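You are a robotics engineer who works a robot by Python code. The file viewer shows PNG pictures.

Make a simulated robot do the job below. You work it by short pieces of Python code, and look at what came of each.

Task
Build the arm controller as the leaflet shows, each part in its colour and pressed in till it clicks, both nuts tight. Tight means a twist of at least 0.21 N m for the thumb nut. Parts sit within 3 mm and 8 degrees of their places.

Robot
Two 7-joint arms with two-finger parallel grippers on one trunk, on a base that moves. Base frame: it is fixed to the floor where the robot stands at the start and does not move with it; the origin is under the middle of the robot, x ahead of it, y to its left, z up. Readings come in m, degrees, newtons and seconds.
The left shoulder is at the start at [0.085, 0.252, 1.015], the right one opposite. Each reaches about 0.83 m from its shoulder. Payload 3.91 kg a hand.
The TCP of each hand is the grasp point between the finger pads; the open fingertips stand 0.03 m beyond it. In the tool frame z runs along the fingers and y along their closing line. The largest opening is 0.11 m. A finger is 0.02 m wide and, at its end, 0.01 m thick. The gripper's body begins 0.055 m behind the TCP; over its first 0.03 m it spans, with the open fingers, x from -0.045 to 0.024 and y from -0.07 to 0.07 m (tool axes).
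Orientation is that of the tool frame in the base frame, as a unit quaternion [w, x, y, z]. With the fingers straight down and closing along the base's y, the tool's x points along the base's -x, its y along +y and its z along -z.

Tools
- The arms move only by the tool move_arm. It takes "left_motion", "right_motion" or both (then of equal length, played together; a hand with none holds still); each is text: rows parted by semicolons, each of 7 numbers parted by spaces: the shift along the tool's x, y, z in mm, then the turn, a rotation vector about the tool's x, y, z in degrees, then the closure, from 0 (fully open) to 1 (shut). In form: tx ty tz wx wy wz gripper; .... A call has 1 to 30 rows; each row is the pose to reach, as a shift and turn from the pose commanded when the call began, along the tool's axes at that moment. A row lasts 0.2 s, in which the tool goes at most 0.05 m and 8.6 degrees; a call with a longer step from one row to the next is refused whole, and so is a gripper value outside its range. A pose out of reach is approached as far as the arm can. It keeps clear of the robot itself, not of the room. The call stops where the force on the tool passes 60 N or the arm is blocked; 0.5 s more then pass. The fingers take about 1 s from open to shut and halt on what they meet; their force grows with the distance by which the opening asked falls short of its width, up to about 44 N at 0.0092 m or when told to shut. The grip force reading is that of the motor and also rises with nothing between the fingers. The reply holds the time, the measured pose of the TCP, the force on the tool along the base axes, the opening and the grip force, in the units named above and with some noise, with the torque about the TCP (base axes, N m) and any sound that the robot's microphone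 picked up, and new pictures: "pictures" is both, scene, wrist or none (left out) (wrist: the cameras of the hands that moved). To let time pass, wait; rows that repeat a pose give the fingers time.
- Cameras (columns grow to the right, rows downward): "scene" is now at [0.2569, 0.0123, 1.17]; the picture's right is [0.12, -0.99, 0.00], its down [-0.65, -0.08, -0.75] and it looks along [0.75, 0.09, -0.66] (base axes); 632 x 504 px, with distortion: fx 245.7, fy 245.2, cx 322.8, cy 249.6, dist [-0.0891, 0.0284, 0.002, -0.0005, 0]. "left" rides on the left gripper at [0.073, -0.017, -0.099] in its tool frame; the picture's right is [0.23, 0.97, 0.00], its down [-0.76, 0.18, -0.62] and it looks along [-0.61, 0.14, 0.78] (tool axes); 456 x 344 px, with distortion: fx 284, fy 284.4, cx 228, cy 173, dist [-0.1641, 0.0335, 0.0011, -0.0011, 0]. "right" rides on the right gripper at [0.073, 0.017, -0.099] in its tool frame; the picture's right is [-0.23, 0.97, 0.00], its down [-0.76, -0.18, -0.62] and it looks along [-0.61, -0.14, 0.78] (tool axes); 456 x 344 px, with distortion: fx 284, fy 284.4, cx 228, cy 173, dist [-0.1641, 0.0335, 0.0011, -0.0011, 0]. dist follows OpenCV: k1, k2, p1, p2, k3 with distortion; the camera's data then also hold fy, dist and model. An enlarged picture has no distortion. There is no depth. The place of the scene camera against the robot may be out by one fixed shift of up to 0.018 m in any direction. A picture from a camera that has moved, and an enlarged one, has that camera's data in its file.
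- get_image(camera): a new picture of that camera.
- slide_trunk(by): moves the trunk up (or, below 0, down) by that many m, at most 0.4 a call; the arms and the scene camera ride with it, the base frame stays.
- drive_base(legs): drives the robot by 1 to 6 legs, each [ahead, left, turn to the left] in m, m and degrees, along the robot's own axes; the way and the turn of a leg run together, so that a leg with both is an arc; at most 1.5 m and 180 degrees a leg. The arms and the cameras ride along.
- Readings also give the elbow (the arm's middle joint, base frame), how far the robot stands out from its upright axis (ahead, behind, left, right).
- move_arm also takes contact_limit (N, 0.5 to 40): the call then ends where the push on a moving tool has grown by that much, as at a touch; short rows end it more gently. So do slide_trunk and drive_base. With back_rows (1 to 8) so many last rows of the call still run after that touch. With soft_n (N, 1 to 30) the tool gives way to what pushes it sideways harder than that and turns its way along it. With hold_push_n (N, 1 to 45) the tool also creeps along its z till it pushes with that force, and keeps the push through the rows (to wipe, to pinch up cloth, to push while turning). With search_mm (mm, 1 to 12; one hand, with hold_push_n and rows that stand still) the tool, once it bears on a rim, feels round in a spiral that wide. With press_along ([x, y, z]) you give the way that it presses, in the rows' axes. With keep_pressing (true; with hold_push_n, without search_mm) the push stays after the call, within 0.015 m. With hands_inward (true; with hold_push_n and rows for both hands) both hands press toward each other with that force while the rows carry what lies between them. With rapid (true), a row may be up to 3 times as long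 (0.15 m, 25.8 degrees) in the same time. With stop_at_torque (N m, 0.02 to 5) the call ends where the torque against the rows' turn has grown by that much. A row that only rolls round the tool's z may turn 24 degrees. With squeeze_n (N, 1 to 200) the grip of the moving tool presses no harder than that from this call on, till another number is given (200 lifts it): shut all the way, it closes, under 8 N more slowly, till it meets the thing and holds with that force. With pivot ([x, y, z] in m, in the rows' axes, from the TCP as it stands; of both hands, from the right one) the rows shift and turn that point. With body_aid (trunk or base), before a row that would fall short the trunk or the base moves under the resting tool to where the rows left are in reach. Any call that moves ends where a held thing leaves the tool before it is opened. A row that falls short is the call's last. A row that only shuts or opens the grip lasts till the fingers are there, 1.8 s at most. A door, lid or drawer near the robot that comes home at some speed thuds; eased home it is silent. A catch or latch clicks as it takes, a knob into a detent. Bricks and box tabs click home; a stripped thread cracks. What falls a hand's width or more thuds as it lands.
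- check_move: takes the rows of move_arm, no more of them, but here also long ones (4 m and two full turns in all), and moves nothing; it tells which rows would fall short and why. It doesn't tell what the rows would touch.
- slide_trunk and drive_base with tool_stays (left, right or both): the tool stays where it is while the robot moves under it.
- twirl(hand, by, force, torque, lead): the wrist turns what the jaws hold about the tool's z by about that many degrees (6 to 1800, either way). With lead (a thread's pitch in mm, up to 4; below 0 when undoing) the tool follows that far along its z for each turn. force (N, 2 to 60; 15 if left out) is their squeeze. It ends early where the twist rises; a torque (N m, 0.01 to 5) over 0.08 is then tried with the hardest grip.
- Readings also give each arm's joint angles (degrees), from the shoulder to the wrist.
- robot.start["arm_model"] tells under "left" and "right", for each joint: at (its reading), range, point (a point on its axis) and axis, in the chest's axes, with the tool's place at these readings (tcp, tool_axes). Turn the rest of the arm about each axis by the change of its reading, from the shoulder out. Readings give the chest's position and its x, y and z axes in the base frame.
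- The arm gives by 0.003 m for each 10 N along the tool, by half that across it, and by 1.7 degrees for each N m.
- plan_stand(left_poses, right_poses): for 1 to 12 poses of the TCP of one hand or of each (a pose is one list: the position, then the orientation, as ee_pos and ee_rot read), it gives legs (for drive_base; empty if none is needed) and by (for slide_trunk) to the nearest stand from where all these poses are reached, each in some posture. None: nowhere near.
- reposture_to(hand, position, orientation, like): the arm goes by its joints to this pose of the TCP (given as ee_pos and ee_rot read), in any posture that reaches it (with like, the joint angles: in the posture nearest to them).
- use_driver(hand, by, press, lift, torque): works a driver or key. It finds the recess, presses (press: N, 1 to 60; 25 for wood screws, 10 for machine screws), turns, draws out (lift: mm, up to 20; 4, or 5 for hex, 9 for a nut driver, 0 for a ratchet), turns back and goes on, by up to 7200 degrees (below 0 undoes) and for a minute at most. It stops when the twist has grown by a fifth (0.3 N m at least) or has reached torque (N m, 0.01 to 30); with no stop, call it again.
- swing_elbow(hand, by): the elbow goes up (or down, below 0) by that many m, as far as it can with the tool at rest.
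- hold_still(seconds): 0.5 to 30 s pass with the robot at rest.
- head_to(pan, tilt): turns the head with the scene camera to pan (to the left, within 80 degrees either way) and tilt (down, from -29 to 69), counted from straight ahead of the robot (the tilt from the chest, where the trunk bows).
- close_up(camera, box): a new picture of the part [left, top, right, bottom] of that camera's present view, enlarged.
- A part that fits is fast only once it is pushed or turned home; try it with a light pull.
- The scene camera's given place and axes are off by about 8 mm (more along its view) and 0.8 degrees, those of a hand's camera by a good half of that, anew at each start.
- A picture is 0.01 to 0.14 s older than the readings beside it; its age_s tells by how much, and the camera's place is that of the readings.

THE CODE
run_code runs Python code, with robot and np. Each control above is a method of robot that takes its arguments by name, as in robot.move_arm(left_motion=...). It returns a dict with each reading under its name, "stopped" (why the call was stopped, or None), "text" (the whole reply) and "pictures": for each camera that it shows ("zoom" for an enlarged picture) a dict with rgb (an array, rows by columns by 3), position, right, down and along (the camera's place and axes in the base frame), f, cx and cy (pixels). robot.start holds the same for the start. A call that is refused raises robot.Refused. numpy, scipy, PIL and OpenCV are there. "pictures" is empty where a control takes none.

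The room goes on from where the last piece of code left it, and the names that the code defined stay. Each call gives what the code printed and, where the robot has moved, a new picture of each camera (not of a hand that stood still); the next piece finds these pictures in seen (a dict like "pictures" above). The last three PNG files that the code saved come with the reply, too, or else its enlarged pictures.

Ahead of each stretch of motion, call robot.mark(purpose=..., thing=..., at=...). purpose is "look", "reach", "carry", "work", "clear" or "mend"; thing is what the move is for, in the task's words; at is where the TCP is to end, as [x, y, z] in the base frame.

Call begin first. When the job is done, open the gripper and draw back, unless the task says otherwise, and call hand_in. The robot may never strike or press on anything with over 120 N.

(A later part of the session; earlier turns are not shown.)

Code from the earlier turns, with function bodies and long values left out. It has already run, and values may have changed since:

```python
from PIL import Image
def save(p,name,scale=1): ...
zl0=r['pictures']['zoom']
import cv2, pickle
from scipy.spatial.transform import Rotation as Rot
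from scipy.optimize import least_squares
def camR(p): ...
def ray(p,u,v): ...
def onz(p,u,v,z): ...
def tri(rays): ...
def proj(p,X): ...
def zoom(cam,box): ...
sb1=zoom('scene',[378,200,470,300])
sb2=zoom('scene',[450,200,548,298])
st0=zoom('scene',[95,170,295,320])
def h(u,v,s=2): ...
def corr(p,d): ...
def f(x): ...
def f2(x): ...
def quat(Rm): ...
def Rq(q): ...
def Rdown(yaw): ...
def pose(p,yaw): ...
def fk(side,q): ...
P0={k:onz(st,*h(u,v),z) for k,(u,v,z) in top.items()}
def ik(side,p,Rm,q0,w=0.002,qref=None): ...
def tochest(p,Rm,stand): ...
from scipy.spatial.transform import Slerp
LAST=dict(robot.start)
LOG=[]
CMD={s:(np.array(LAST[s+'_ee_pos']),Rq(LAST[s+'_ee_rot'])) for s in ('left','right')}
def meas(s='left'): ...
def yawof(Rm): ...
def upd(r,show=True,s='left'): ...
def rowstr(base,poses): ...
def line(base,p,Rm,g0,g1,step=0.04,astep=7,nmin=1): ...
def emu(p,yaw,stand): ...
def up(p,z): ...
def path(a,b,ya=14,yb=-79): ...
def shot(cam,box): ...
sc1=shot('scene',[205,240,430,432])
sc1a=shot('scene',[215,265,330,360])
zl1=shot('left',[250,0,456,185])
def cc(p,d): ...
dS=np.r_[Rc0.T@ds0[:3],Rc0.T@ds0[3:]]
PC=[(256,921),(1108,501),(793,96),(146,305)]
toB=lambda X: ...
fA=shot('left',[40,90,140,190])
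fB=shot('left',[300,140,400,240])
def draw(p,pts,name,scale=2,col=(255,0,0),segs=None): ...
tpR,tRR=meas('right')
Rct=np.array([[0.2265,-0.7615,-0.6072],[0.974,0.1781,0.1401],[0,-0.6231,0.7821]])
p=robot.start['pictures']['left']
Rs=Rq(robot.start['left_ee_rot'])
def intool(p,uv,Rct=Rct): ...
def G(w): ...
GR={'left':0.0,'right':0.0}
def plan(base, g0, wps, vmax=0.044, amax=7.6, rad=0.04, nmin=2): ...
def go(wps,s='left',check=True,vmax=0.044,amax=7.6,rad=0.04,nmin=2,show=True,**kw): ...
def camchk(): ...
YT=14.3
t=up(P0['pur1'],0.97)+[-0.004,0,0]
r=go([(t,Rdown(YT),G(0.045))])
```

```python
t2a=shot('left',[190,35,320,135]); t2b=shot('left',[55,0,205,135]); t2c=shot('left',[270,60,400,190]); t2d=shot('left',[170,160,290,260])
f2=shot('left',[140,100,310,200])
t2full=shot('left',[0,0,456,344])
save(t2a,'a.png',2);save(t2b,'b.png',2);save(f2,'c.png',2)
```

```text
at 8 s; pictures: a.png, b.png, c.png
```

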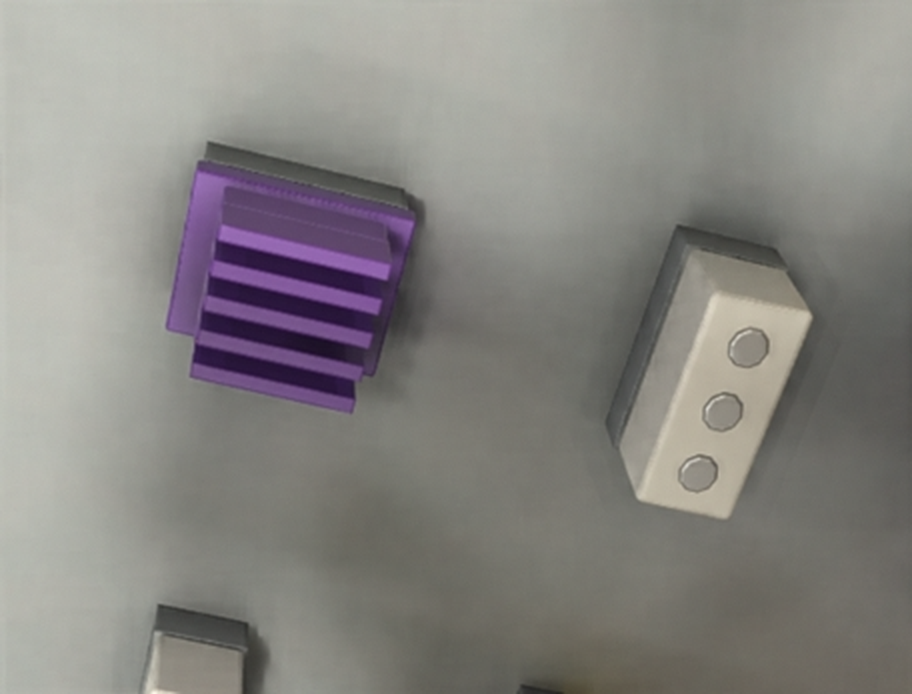

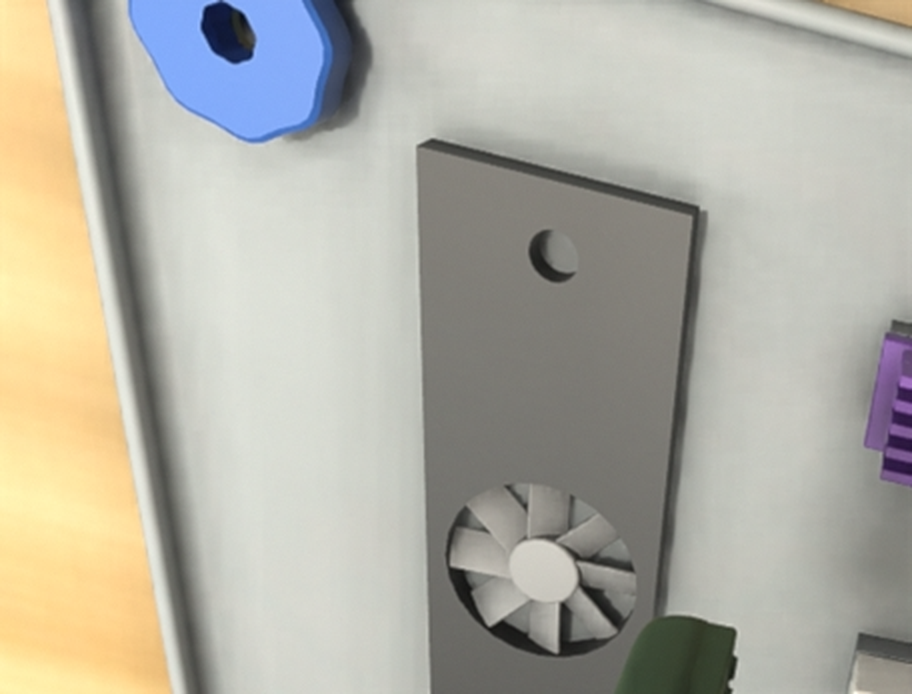

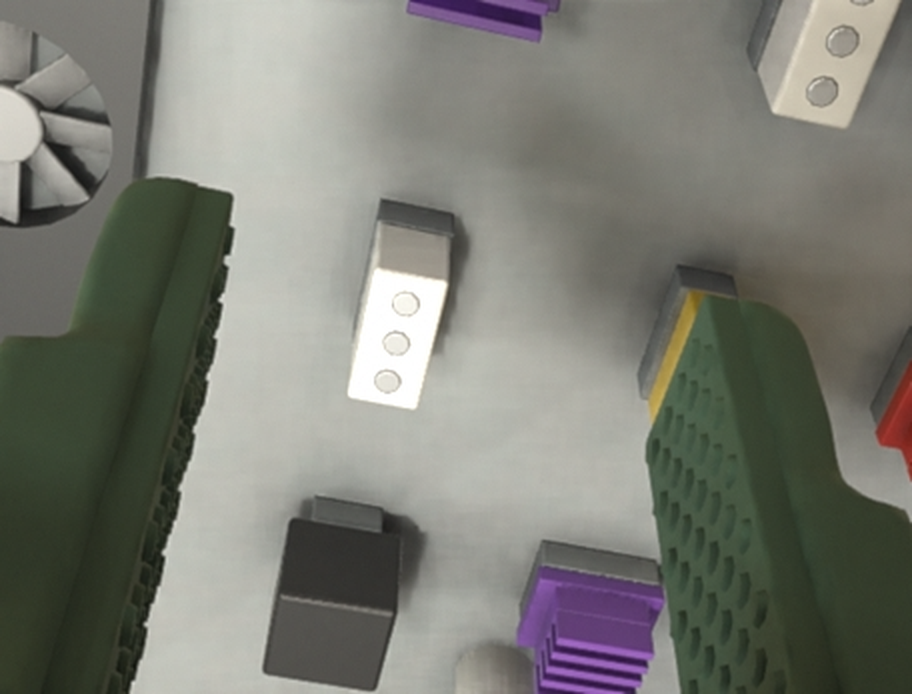

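```python
t2e=shot('left',[55,160,175,250])
save(t2c,'a.png',2);save(t2d,'b.png',2);save(t2e,'c.png',2)
```

```text
at 8 s; pictures: a.png, b.png, c.png
```

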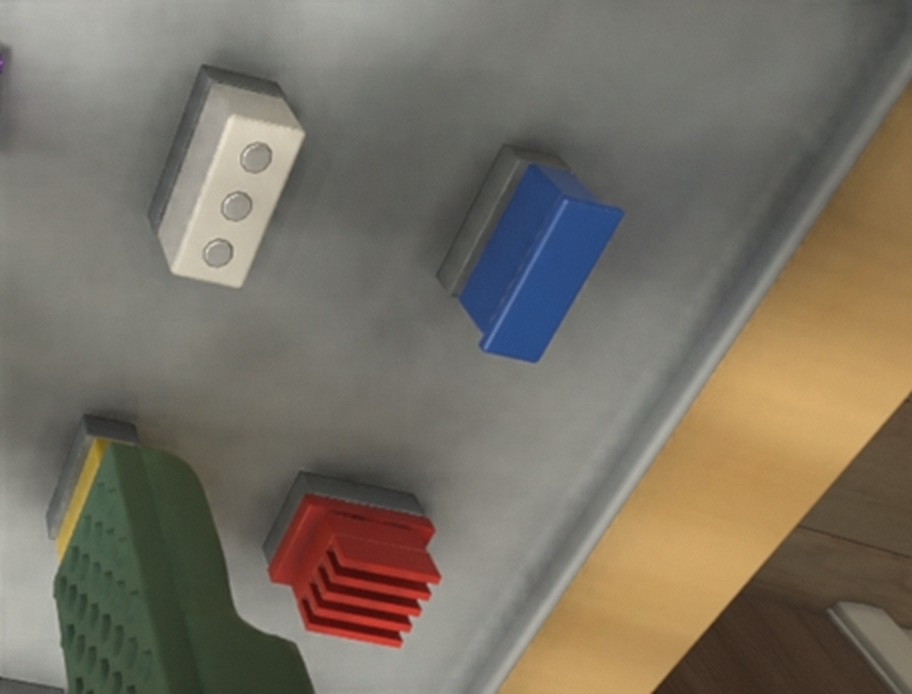

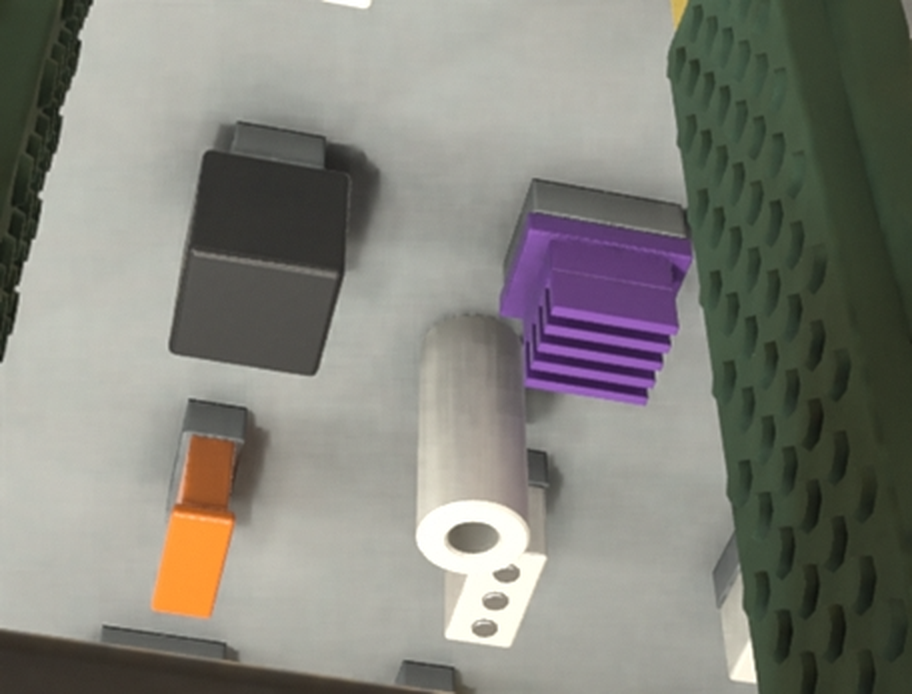

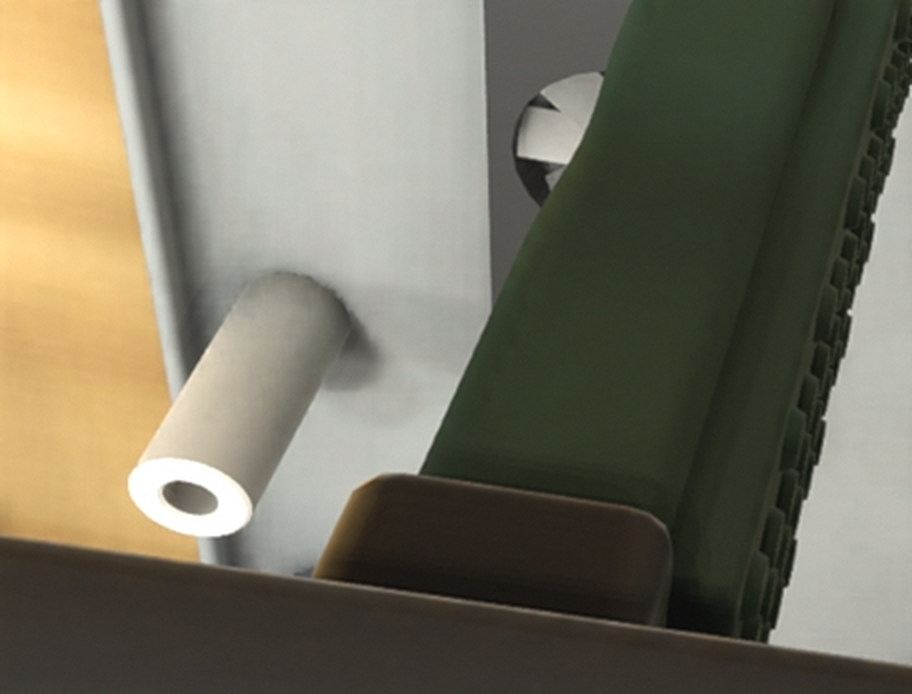

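```python
for p_ in (zl0,): p_['cam']='left'; p_['stand']=0
for p_ in (st0,sb1,sb2): p_['cam']='scene'; p_['stand']=0
def diag(c):
    c=np.array(c,float); A=np.array([c[2]-c[0],c[1]-c[3]]).T; t=np.linalg.solve(A,c[1]-c[0]); return tuple(c[0]+t[0]*(c[2]-c[0]))
OBS={'nut1':[(st0,1088,697),(zl0,59,176),(t2b,228,32)],
'h1':[(st0,932,673),(zl0,216,217),(t2b,554,255)],'h2':[(st0,985,311),(zl0,387,548),(zl1,357,334)],
'fan1':[(st0,953,545),(t2b,544,570)],'fan2':[(st0,974,398),(zl1,327,146)],
'term1':[(st0,483,659),(zl0,520,253),(t2a,722,411),(t2c,236,206)],'term2':[(st0,725,497),(zl0,435,385),(f2,396,343)],
'term4':[(zl0,609,575),(zl1,798,216),(t2d,495,601)],'sp1':[(st0,650,305),(zl0,563,556),(zl1,806,109),(t2d,473,536)],
'sp2':[(st0,1115,239),(zl1,202,411),(t2e,190,496)],'nut2':[(st0,1115,205),(zl1,255,557)],
'fuseB':[(st0,281,676),(zl0,655,253),(t2c,*diag([(563,197),(624,210),(538,363),(481,350)]))],
'org':[(st0,793,281),(zl1,*diag([(591,240),(628,234),(626,322),(590,331)])),(t2d,*diag([(174,509),(235,515),(210,617),(152,610)]))],
'term3':[(st0,509,304),(zl0,709,574)],'chip':[(st0,450,413),(zl0,694,482)],'yel1':[(st0,552,509),(zl0,555,386)],
'yel2':[(st0,691,209),(zl1,*diag([(761,387),(798,376),(789,450),(754,458)]))],
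'pur1':[(st0,674,632),(t2a,*diag([(220,224),(391,263),(352,412),(191,377)]))],
'red1':[(st0,372,520),(t2c,*diag([(339,552),(441,574),(401,646),(307,627)]))],
'pur2':[(st0,607,388),(t2d,*diag([(549,309),(679,326),(646,404),(525,387)]))],
'rel1':[(st0,757,366),(t2d,*diag([(192,252),(340,272),(316,376),(169,352)]))],
'red2':[(st0,820,197),(zl1,*diag([(577,458),(638,440),(635,483),(577,500)]))]}
CT=np.array([0.073,-0.017,-0.099])
FOBS=[(fA,667,149,1,-1,.1102),(fB,289,92,1,1,.1102),(fA,671,366,-1,-1,.1102),(fB,190,266,-1,1,.1102),(f2,233,192,1,-1,.0447),(f2,706,294,1,1,.0447),(f2,646,458,-1,1,.0447)]
def fix(p,dL,dS,d0):
    q=cc(p,dL if p['cam']=='left' else dS)
    if p.get('stand',1)==0:
        Rz=Rot.from_euler('z',d0[2]).as_matrix(); c0=np.array([.7,0,0])
        q['position']=Rz@(q['position']-c0)+c0+[d0[0],d0[1],0]
        for k in ('right','down','along'): q[k]=Rz@q[k]
    return q
def toolcam(p,dL):
    q=dict(p); q['position']=CT; q['right'],q['down'],q['along']=Rct.T; return cc(q,dL)
def res_pts(dL,dS,d0,out=None):
    res=[];P={};cache={}
    for k,ob in OBS.items():
        cams=[]
        for p,u,v in ob:
            if id(p) not in cache: cache[id(p)]=fix(p,dL,dS,d0)
            cams.append(cache[id(p)])
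        X,_=tri([ray(c,*h(u,v)) for c,(p,u,v) in zip(cams,ob)]);P[k]=X
        e=np.concatenate([(proj(c,X)[0]-h(u,v))/c['f']*np.linalg.norm(X-c['position']) for c,(p,u,v) in zip(cams,ob)])
        res+=list(e/0.0005)
        if out is not None: print(k,X,np.round(e*1000,1))
    for grp in (['term1','term2','term3','term4'],['fuseB','org','yel1','yel2'],['h1','h2'],['sp1','sp2'],['nut1','nut2'],['fan1','fan2'],['pur1','pur2','red1','red2']):
        z=np.array([P[k][2] for k in grp]); res+=list((z-z.mean())/0.0006)
    return res,P
def res_fing(dL,fp):
    res=[]
    for p,u,v,sx,sy,w in FOBS:
        c=toolcam(p,dL); X=np.array([sx*fp[0],sy*(w/2+fp[1]),fp[2]])
        res+=list((proj(c,X)[0]-h(u,v))/c['f']*0.14/0.0003)
    return res+[(fp[0]-.0097)/.0005,fp[1]/.001,(fp[2]-.0295)/.002]
def F(x,out=None):
    dL,dS_,d0,fp=x[:6],x[6:12],x[12:15],x[15:18]
    r,P=res_pts(dL,dS_,d0,out); F.P=P
    return np.r_[r,res_fing(dL,fp),dL[:3]/.005,dL[3:]/.007,dS_[:3]/.012,dS_[3:]/.012,d0/[.002,.002,.003]]
x0=np.r_[np.zeros(6),dS,0,0,0,.0097,0,.0295]
s=least_squares(F,x0,x_scale=0.003,loss='soft_l1'); x=s.x; F(x,1)
dL,dS,d0,fp=x[:6],x[6:12],x[12:15],x[15:]
print(s.cost,'dL',dL,'dS',dS,'d0',d0,'fp',fp); print('cam in tool',toolcam(fA,dL)['position']); print(np.round(res_fing(dL,fp),1))
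```

```text
nut1 [0.5703 0.1522 0.8205] [-0.  -0.1  0.3  0.  -0.2 -0.2]
h1 [0.5797 0.21   0.8149] [-0.   0.   0.2  0.2 -0.1 -0.3]
h2 [0.8016 0.2691 0.8145] [ 0.2 -0.   0.1  0.   0.1 -0.1]
fan1 [0.6444 0.227  0.8137] [-0.3  0.4 -0.4  0.3]
fan2 [0.7371 0.2519 0.8131] [-0.1 -0.  -0.2  0.1]
term1 [0.5539 0.3468 0.8322] [ 0.3  0.2 -0.3 -0.2  0.1  0.2  0.2  0.2]
term2 [0.6417 0.3084 0.832 ] [ 0.1  0.  -0.   0.1  0.1 -0. ]
term4 [0.7704 0.405  0.8323] [-0.2 -0.3  0.2  0.3  0.1  0.1]
sp1 [0.7346 0.3804 0.8511] [ 0.1  0.2  0.1  0.1 -0.4 -0.3  0.1  0.3]
sp2 [0.8104 0.2056 0.8506] [ 0.2  0.1 -0.  -0.2  0.1  0.3]
nut2 [0.8945 0.2335 0.8206] [-0.1  0.  -0.1  0. ]
fuseB [0.5382 0.4045 0.8342] [ 0.1 -0.2  0.  -0.3 -0.   0.1]
org [0.7848 0.3469 0.8349] [ 0.1 -0.1 -0.1 -0.   0.1  0. ]
term3 [0.7555 0.4634 0.8325] [-0.   0.3 -0.1  0.2]
chip [0.6809 0.4428 0.8303] [ 0. -0.  0. -0.]
yel1 [0.6266 0.3662 0.8334] [ 0.  -0.1  0.  -0.1]
yel2 [0.843  0.4248 0.8341] [-0.  -0.  -0.1  0. ]
pur1 [0.5695 0.2889 0.8358] [-0.  0. -0.  0.]
red1 [0.6095 0.4223 0.837 ] [-0.1  0.  -0.1  0. ]
pur2 [0.7011 0.3873 0.8328] [ 0.2 -0.1  0.2 -0.1]
rel1 [0.7122 0.327  0.8407] [ 0.1 -0.2  0.1 -0.1]
red2 [0.8579 0.3663 0.8361] [ 0.2  0.   0.2 -0. ]
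19.58509200593821 dL [ 0.0014 -0.0068 -0.0009  0.0015  0.0054 -0.009 ] dS [ 0.0047 -0.0047  0.0031 -0.0038  0.0085  0.003 ] d0 [0.0007 0.0002 0.0019] fp [0.0097 0.0008 0.0292]
cam in tool [ 0.079  -0.017  -0.0954]
[ 0.1 -0.5  0.3  0.1 -0.5 -0.2 -0.2  1.1  0.7  0.4  0.   0.1 -0.3 -3.3  0.1  0.8 -0.1]
at 8 s; pictures: none, as the robot has not moved
```

```python
P1=dict(F.P)
def L(p): return fix(p,dL,dS,d0)
def rect(p,cs,z,s=2):
    X=np.array([onz(L(p),*h(u,v,s),z) for u,v in cs]); c=X.mean(0)
    e1=(X[1]-X[0]+X[2]-X[3])/2; e2=(X[3]-X[0]+X[2]-X[1])/2
    return c,round(np.linalg.norm(e1)*1000,1),round(np.linalg.norm(e2)*1000,1),round(np.degrees(np.arctan2(e1[1],e1[0]))-90,1),round(np.degrees(np.arctan2(e2[1],e2[0])),1)
print('fins',rect(t2a,[(220,224),(391,263),(352,412),(191,377)],.836))
for z in (.816,.818,.820,.822): print('plate',rect(t2a,[(199,160),(415,212),(374,376),(166,329)],z))
print('term',rect(t2a,[(713,290),(813,313),(729,519),(636,498)],.8322))
print('fuse',rect(t2c,[(563,197),(624,210),(538,363),(481,350)],.8342))
print('relay',rect(t2d,[(192,252),(340,272),(316,376),(169,352)],.8405))
print('red1',rect(t2c,[(339,552),(441,574),(401,646),(307,627)],.836))
print('pur2',rect(t2d,[(549,309),(679,326),(646,404),(525,387)],.836))
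print('bar',np.degrees(np.arctan2(*(P1['h2']-P1['h1'])[[1,0]])),np.linalg.norm(P1['h2']-P1['h1']))
def vert(p,uvtop,ztop,uvs,s=2):
    X=onz(L(p),*h(*uvtop,s),ztop); out=[]
    for uv in uvs:
        o,d=ray(L(p),*h(*uv,s)); Y,e=tri([(o,d),(X,np.array([0,0,1.]))]); out.append((round(Y[2],4),round(e[0]*2000,1)))
    return out
print('relay body bottom',vert(t2d,(192,252),.8405,[(204,152)]))
print('term2 body bottom',vert(f2,(373,268),.8322,[(378,221)]))
print('pur2 fin root, block root',vert(t2d,(549,309),.836,[(551,272),(552,240)]))
print('bar bottom',vert(t2b,(418,149),.8147,[(433,140)]))
ts1=shot('scene',[0,250,110,400]); save(ts1,'a.png')
```

```text
fins (array([0.5693, 0.2888, 0.836 ]), np.float64(21.8), np.float64(19.9), np.float64(15.5), np.float64(15.7))
plate (array([0.5696, 0.2891, 0.816 ]), np.float64(29.8), np.float64(23.1), np.float64(15.2), np.float64(15.7))
plate (array([0.569 , 0.2887, 0.818 ]), np.float64(29.6), np.float64(22.9), np.float64(15.2), np.float64(15.7))
plate (array([0.5684, 0.2884, 0.82  ]), np.float64(29.3), np.float64(22.7), np.float64(15.2), np.float64(15.7))
plate (array([0.5679, 0.2881, 0.822 ]), np.float64(29.1), np.float64(22.5), np.float64(15.2), np.float64(15.7))
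term (array([0.5535, 0.3463, 0.8322]), np.float64(13.7), np.float64(29.4), np.float64(15.3), np.float64(15.6))
fuse (array([0.5382, 0.4045, 0.8342]), np.float64(11.7), np.float64(30.5), np.float64(15.6), np.float64(16.0))
relay (array([0.7128, 0.3274, 0.8405]), np.float64(24.6), np.float64(24.3), np.float64(16.3), np.float64(15.4))
red1 (array([0.6098, 0.4231, 0.836 ]), np.float64(22.6), np.float64(20.2), np.float64(14.1), np.float64(18.4))
pur2 (array([0.6983, 0.3854, 0.836 ]), np.float64(22.1), np.float64(19.6), np.float64(17.5), np.float64(16.5))
bar 14.92149967057606 0.2296130793712157
relay body bottom [(np.float64(0.8158), 0.6)]
term2 body bottom [(np.float64(0.8147), 0.1)]
pur2 fin root, block root [(np.float64(0.8271), 0.7), (np.float64(0.8191), 1.2)]
bar bottom [(np.float64(0.806), 0.2)]
at 8 s; pictures: a.png
```

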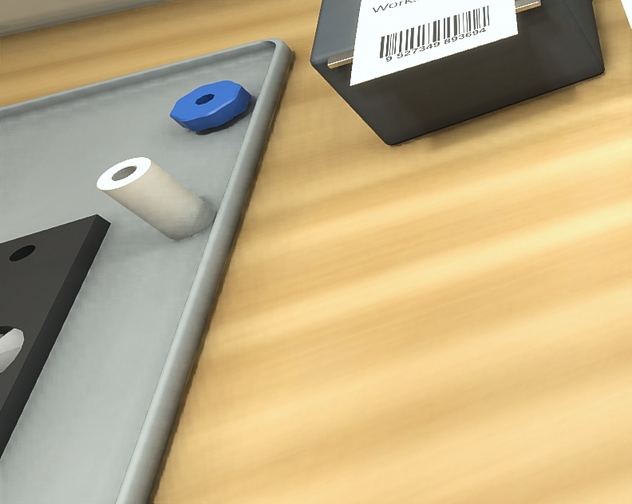

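```python
U,_,Vt=np.linalg.svd(np.array([[0.2265,-0.7619,-0.6067],[0.974,0.178,0.1403],[0,-0.6227,0.7824]])); Rct=U@Vt
def tcp_of(p):
    U,_,Vt=np.linalg.svd(camR(p)); R_=(U@Vt)@Rct.T; return np.array(p['position'])-R_@CT,R_
def meas(s='left'):
    if s=='left': return tcp_of(robot.get_image(camera='left')['pictures']['left'])
    return np.array(LAST[s+'_ee_pos']),Rq(LAST[s+'_ee_rot'])
def shot(cam,box):
    z=dict(zoom(cam,box)); z['cam']=cam; z['n']=len(LOG); z['tool']=tcp_of(z) if cam=='left' else meas(); z['w']=LAST['left_width']; return z
def boxat(cam,X,half):
    p=dict(robot.get_image(camera=cam)['pictures'][cam]); p['cam']=cam; u,v=proj(L(p),X)[0]; H,W=p['rgb'].shape[:2]
    a=half; b=half*H/W; u=np.clip(u,a,W-a); v=np.clip(v,b,H-b); return [u-a,v-b,u+a,v+b]
def look(cam,X,half): return shot(cam,boxat(cam,np.array(X),half))
YT=15.4
g=np.array([0.5693,0.2888,0.851])
robot.mark(purpose='reach',thing='purple heat sink in the tray',at=list(g))
r=go([(g+[0,0,0.04],Rdown(YT),G(0.038)),(g,Rdown(YT),G(0.036))],vmax=0.03)
g1=look('left',[*g[:2],0.828],75); save(g1,'a.png',2)
```

```text
t 10.0 stop None p [0.5691 0.2889 0.849 ] yaw 15.56 z-ax [0.0007 0.0022] F [0.4, 0.2, 0.6] w 0.0371 gf 0.0 q [102.8, 135.6, -76.8, 139.0, 98.3, -76.8, 39.5]
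at 10 s; pictures: scene, left, a.png
```

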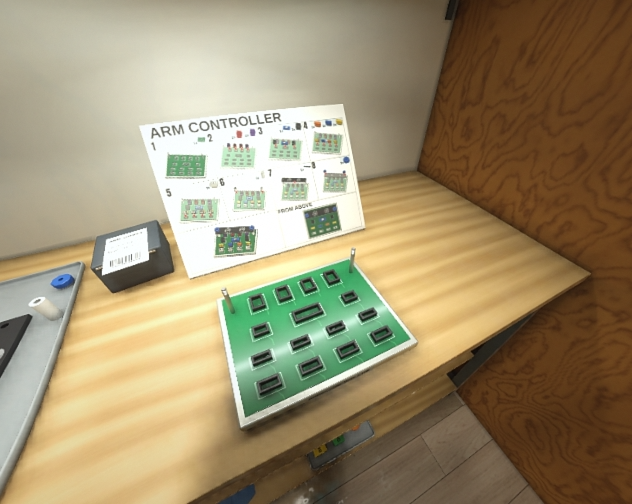

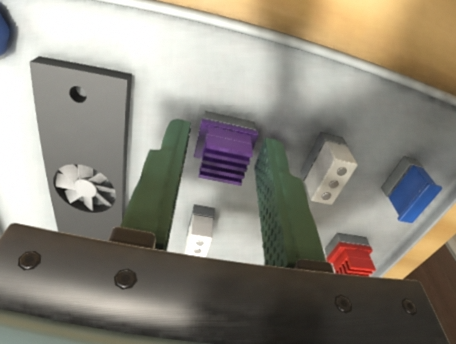

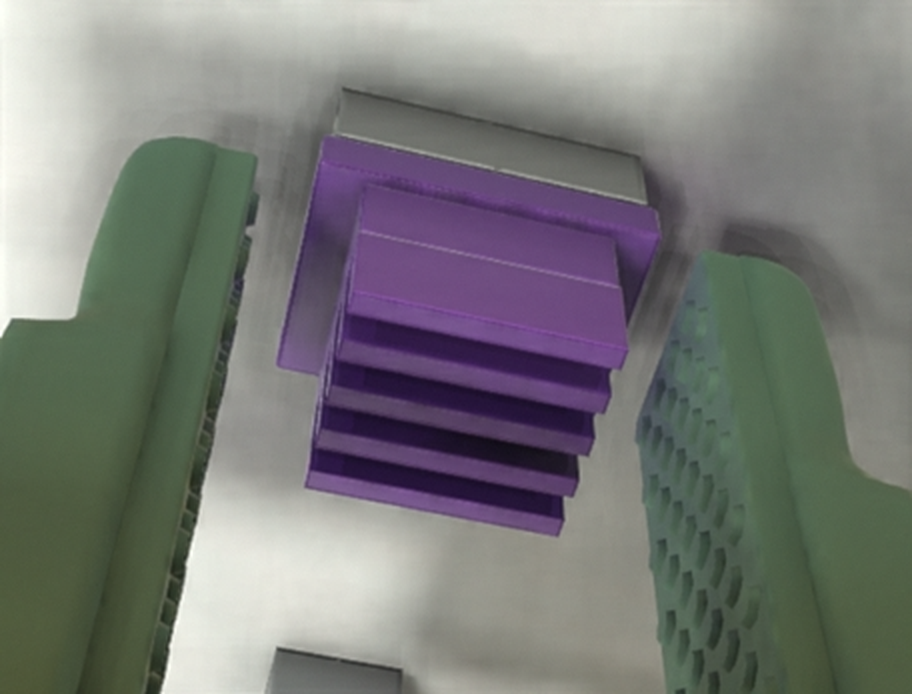

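```python
g1b=shot('left',[20,50,150,215]); g1c=shot('left',[290,120,450,230])
Image.fromarray(np.hstack([draw(L(g1b),[P1['h1'],P1['fan1']],None),draw(L(g1c),[P1['term1'],P1['fuseB']],None)])).save('b.png')
print('fins',rect(g1,[(349,297),(628,349),(559,535),(306,485)],.836))
for z in (.818,.819): print('plate',onz(L(g1),*h(319,160),z),onz(L(g1),*h(661,233),z),onz(L(g1),*h(278,365),z))
print(vert(g1,(349,297),.836,[(358,229),(367,184)]))
print(vert(g1,(319,160),.8185,[(326,137)]))
print(meas()[0],LAST['left_ee_pos'])
```

```text
fins (array([0.5699, 0.2898, 0.836 ]), np.float64(22.0), np.float64(19.4), np.float64(15.7), np.float64(15.4))
plate [0.5638 0.2726 0.818 ] [0.5557 0.3015 0.818 ] [0.5846 0.2785 0.818 ]
plate [0.5632 0.2724 0.819 ] [0.5552 0.3011 0.819 ] [0.5839 0.2783 0.819 ]
[(np.float64(0.8259), 0.1), (np.float64(0.8185), 0.4)]
[(np.float64(0.8143), 0.3)]
[0.5691 0.2889 0.849 ] [0.5667, 0.2905, 0.8488]
at 10 s; pictures: b.png
```

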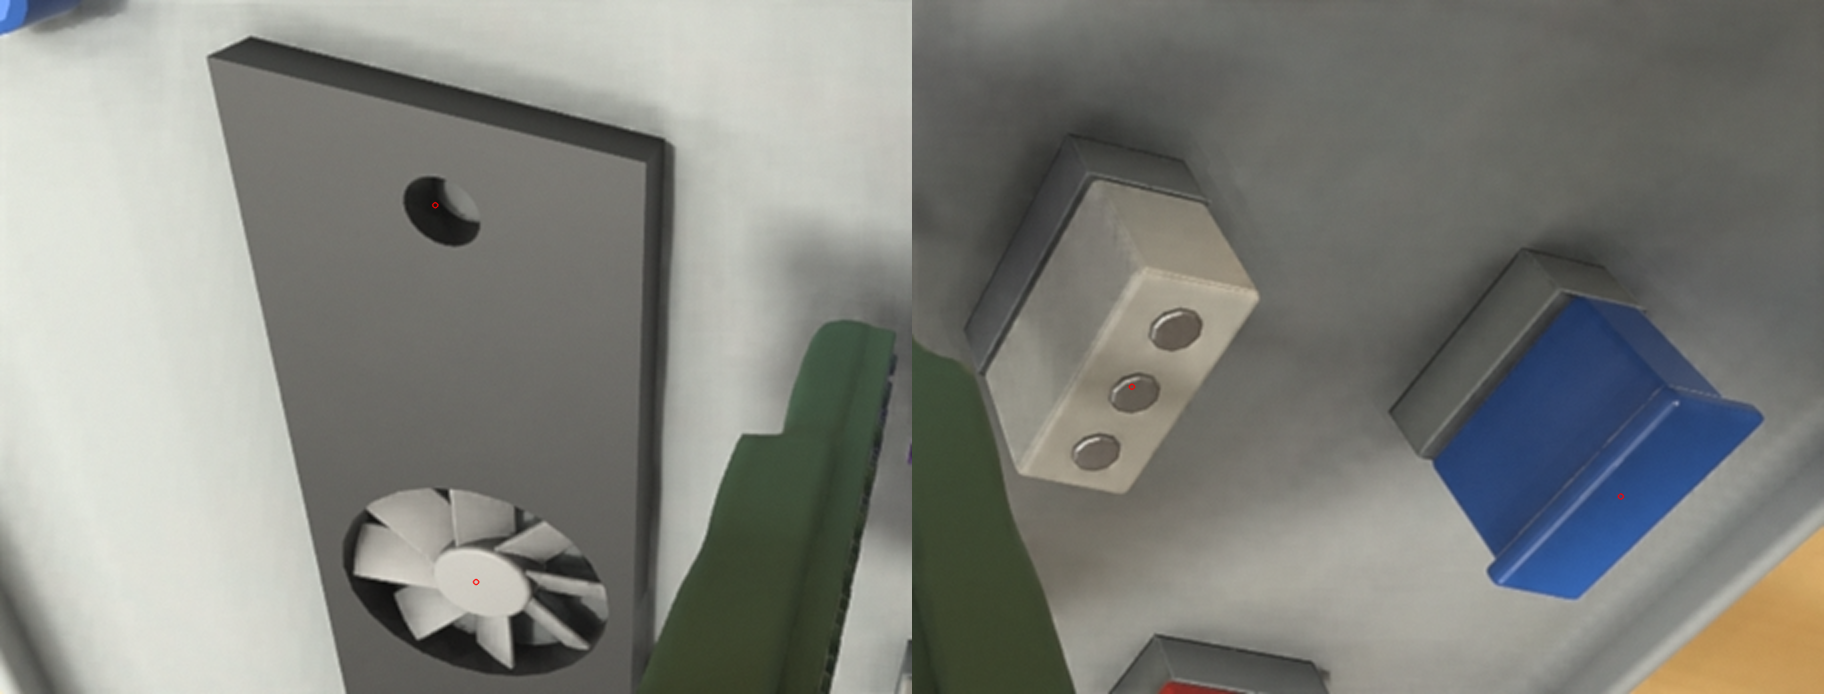

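```python
OBS['h1'].append((g1b,442,211)); OBS['fan1'].append((g1b,482,582)); OBS['term1'].append((g1c,222,393))
OBS['fuseB'].append((g1c,*diag([(763,391),(854,412),(665,600),(576,580)]))); OBS['pur1'].append((g1,*diag([(349,297),(628,349),(559,535),(306,485)])))
FOBS=FOBS[:-1]+[(g1,257,153,1,-1,.0371),(g1,706,251,1,1,.0371),(g1,636,433,-1,1,.0371)]
s=least_squares(F,x,x_scale=0.003,loss='soft_l1'); x=s.x; F(x); P1=dict(F.P)
dL,dS,d0,fp=x[:6],x[6:12],x[12:15],x[15:]
print(s.cost,'dL',dL,'dS',dS,'d0',d0,'fp',fp); print('cam in tool',toolcam(fA,dL)['position'],P1['pur1'])
print(np.round(res_fing(dL,fp),1))
pc_=rect(g1,[(349,297),(628,349),(559,535),(306,485)],P1['pur1'][2]); print(pc_)
CMD['left']=(np.array([0.5687,0.2896,0.8503]),Rdown(YT))
def run(poses,s='left',base='meas',check=True,show=True,**kw):
    b=meas(s) if base=='meas' else CMD[s]
    assert len(poses)<=30,len(poses)
    rows=rowstr(b,poses)
    if check:
        c=robot.check_move(**{s+'_motion':rows})
        if 'short' in c['text']: print('NOT MOVED:',c['text']); raise RuntimeError('short')
    r=upd(robot.move_arm(**{s+'_motion':rows},**kw),show,s); GR[s]=poses[-1][2]
    if r['stopped'] or 'hold_push_n' in kw or 'soft_n' in kw: CMD[s]=meas(s)
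    else:
        cp,cR=CMD[s]; CMD[s]=(cp+cR@b[1].T@(poses[-1][0]-b[0]),cR@b[1].T@poses[-1][1])
    ex=[l for l in r['text'].split('\n') if not any(l.startswith(k) for k in ('clock','left_','right_','trunk tr','robot x','stands out','chest','head pan','left joints','right joints'))]
    if ex and show: print('   ',ex)
    return r
def go(wps,s='left',base='cmd',vmax=0.044,amax=7.6,rad=0.04,nmin=2,**kw):
    b=meas(s) if base=='meas' else CMD[s]
    return run(plan(b,GR[s],wps,vmax,amax,rad,nmin),s,base,**kw)
g=np.array([*pc_[0][:2],0.8508])
r=run([(g,Rdown(YT),G(0.03)),(g,Rdown(YT),1.0)])
g2=shot('left',[150,95,300,210]); save(g2,'a.png',2)
```

```text
20.751523201311215 dL [ 0.0009 -0.0072 -0.0011 -0.0018  0.0082 -0.0078] dS [ 0.0043 -0.0044  0.0031 -0.0029  0.008   0.0052] d0 [ 0.0006 -0.0001  0.0029] fp [0.0098 0.0009 0.0292]
cam in tool [ 0.0794 -0.0176 -0.0954] [0.5696 0.2892 0.8365]
[-0.  -0.4  0.1 -0.2 -0.6  0.1 -0.5  0.8  0.7  0.4  0.1  0.   0.   0.4 -0.3 -0.2  0.6 -1.9  0.2  0.9 -0.2]
(array([0.5698, 0.2896, 0.8365]), np.float64(21.9), np.float64(19.4), np.float64(15.6), np.float64(15.5))
t 10.7 stop None p [0.5693 0.291  0.8517] yaw 15.12 z-ax [0.0005 0.0056] F [0.1, 0.1, 0.6] w 0.021 gf 43.9 q [102.8, 135.7, -76.2, 138.9, 98.8, -77.2, 38.6]
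at 11 s; pictures: scene, left, a.png
```

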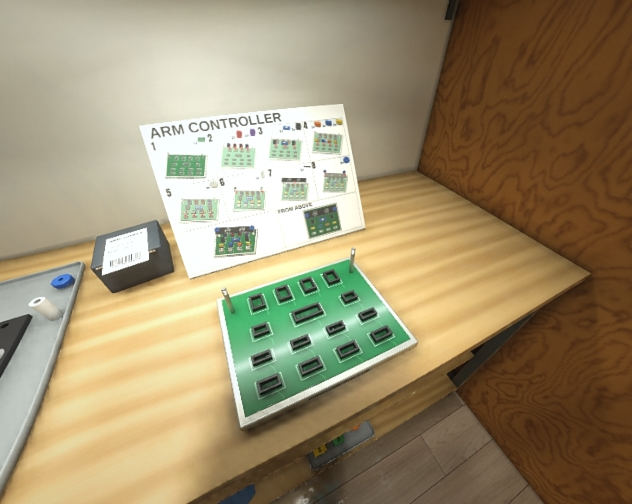

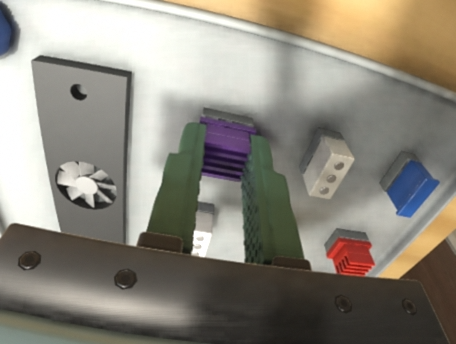

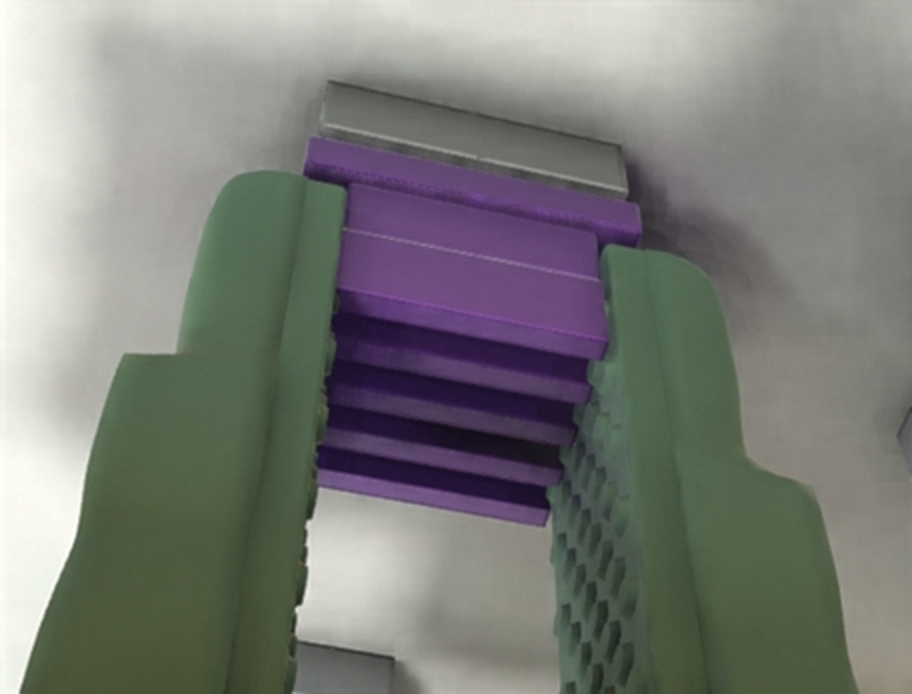

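```python
c=L(sc1)
for z in (.818,.820):
    pc=np.array([onz(c,*h(*uv),z) for uv in PC]); o=pc.mean(0); ex=(pc[2]+pc[3]-pc[0]-pc[1]); ex/=np.linalg.norm(ex); ey=np.cross([0,0,1],ex)
    print(z,o,np.degrees(np.arctan2(ex[1],ex[0])),[np.round(toB(x_),1) for x_ in pc],[toB(onz(c,*h(*uv),z)) for uv in [(204,366),(801,159)]])
YB=np.degrees(np.arctan2(ex[1],ex[0]))
A1=o+ex*0.066+ey*0.072; print(A1)
robot.mark(purpose='carry',thing='purple heat sink to the back-left socket',at=list(up(A1,0.864)))
p0=CMD['left'][0]
r=go([(up(p0,0.885),Rdown(YT),1),(up(p0,0.94)+[0.03,-0.02,0],Rdown(YT-5),1),([0.69,0.06,0.955],Rdown(-35),1),(up(A1,0.94),Rdown(YB-90),1)],rad=0.05)
print(CMD['left'][0],LAST['left_ee_pos'],LAST['left_elbow'])
b1full=shot('left',[0,0,456,344])
```

```text
0.818 [ 0.6983 -0.2443  0.818 ] 11.16705200332467 [array([-100.7,  130.1]), array([-100. , -130.1]), array([ 100. , -130.8]), array([100.6, 130.8])] [array([ 66.1173, 116.1838]), array([  66.6958, -115.7784])]
0.82 [ 0.697  -0.2441  0.82  ] 11.167052003324656 [array([-100.1,  129.4]), array([ -99.4, -129.4]), array([  99.5, -130.1]), array([100.1, 130.1])] [array([ 65.7439, 115.5278]), array([  66.3192, -115.1246])]
[ 0.7478 -0.1607  0.82  ]
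t 14.4 stop None p [ 0.747  -0.1601  0.9387] yaw -78.71 z-ax [0.0017 0.0034] F [-0.3, 0.3, -1.0] w 0.021 gf 43.9 q [131.5, 34.8, -79.4, 102.9, 98.7, -102.9, 10.2]
[ 0.7478 -0.1607  0.94  ] [0.7452, -0.1602, 0.938] [0.7096, 0.1338, 1.0543]
at 14 s; pictures: scene, left, 099_zoom.png
```

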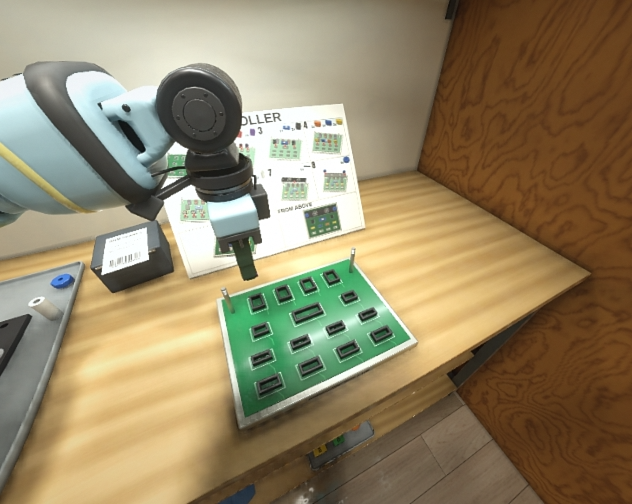

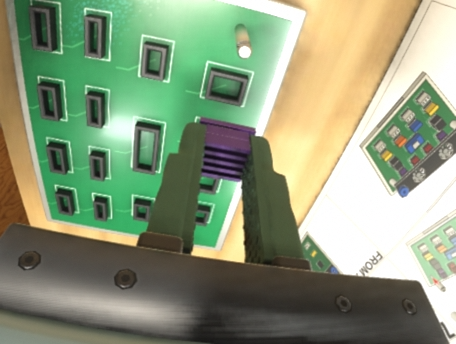

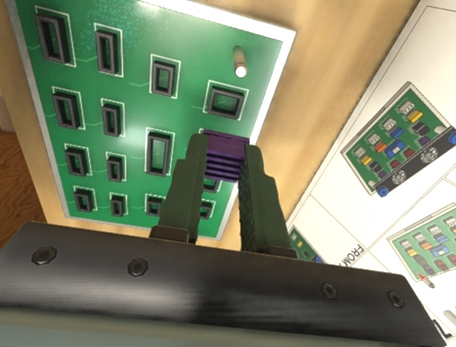

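```python
h1a=shot('left',[130,15,290,135]); h1b=shot('left',[10,0,180,130]); h1c=shot('left',[25,105,185,235]); h1d=shot('left',[180,90,280,190])
hs1=shot('scene',[205,235,305,325])
SOCK={}
for i,v in enumerate((72,24,-24,-72)): SOCK['A%d'%(i+1)]=('A','A',v)
SOCK['B1']=('B','R',80);SOCK['B2']=('B','M',0);SOCK['B3']=('B','R',-80)
for i,v in enumerate((90,30,-30,-90)): SOCK['C%d'%(i+1)]=('C','C',v);SOCK['D%d'%(i+1)]=('D','D',v)
SH=dict(uA=66,uB=10,uC=-35,uD=-75,Au=35.6,Av=29,Ru=22.5,Rv=31.5,Mu=27,Mv=55,Cu=19,Cv=35,Du=22.5,Dv=37,m=6,hs=8,kA=1,kB=1,kC=1,kD=1)
BP=np.array([0.6975,-0.2442,0.8195,np.radians(11.17)])
def b2w(BP,X):
    X=np.atleast_2d(X)/1000.; c,s_=np.cos(BP[3]),np.sin(BP[3])
    return np.stack([BP[0]+c*X[:,0]-s_*X[:,1],BP[1]+s_*X[:,0]+c*X[:,1],BP[2]+X[:,2]],1)
def w2b(BP,X):
    X=np.atleast_2d(X)-BP[:3]; c,s_=np.cos(BP[3]),np.sin(BP[3])
    return np.stack([c*X[:,0]+s_*X[:,1],-s_*X[:,0]+c*X[:,1],X[:,2]],1)*1000
def sockgeo(SH,k):
    row,ty,v=SOCK[k]; return np.array([SH['u'+row],v*SH['k'+row]]),np.array([SH[ty+'u'],SH[ty+'v']])/2
CR=np.array([[1,1],[1,-1],[-1,-1],[-1,1]])
def segs_board(SH):
    out=[]
    for k in SOCK:
        c,hf=sockgeo(SH,k)
        for i in range(4):
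            out.append([np.r_[c+CR[i]*hf,0],np.r_[c+CR[(i+1)%4]*hf,0]])
        hf=hf-SH['m']/2
        for i in range(4):
            out.append([np.r_[c+CR[i]*hf,SH['hs']],np.r_[c+CR[(i+1)%4]*hf,SH['hs']]])
    return np.array(out)
sg=segs_board(SH)
def overlay(p,name=None,scale=2,extra=[]):
    return draw(L(p),None,name,scale,segs=[(b2w(BP,a)[0],b2w(BP,b)[0]) for a,b in segs_board(SH)]+extra)
overlay(h1a,'a.png'); overlay(sc1a,'b.png'); Image.fromarray(np.hstack([cv2.resize(hs1['rgb'],(870,694)),draw(L(h1d),None,None)])).save('c.png')
```

```text
at 14 s; pictures: a.png, b.png, c.png
```

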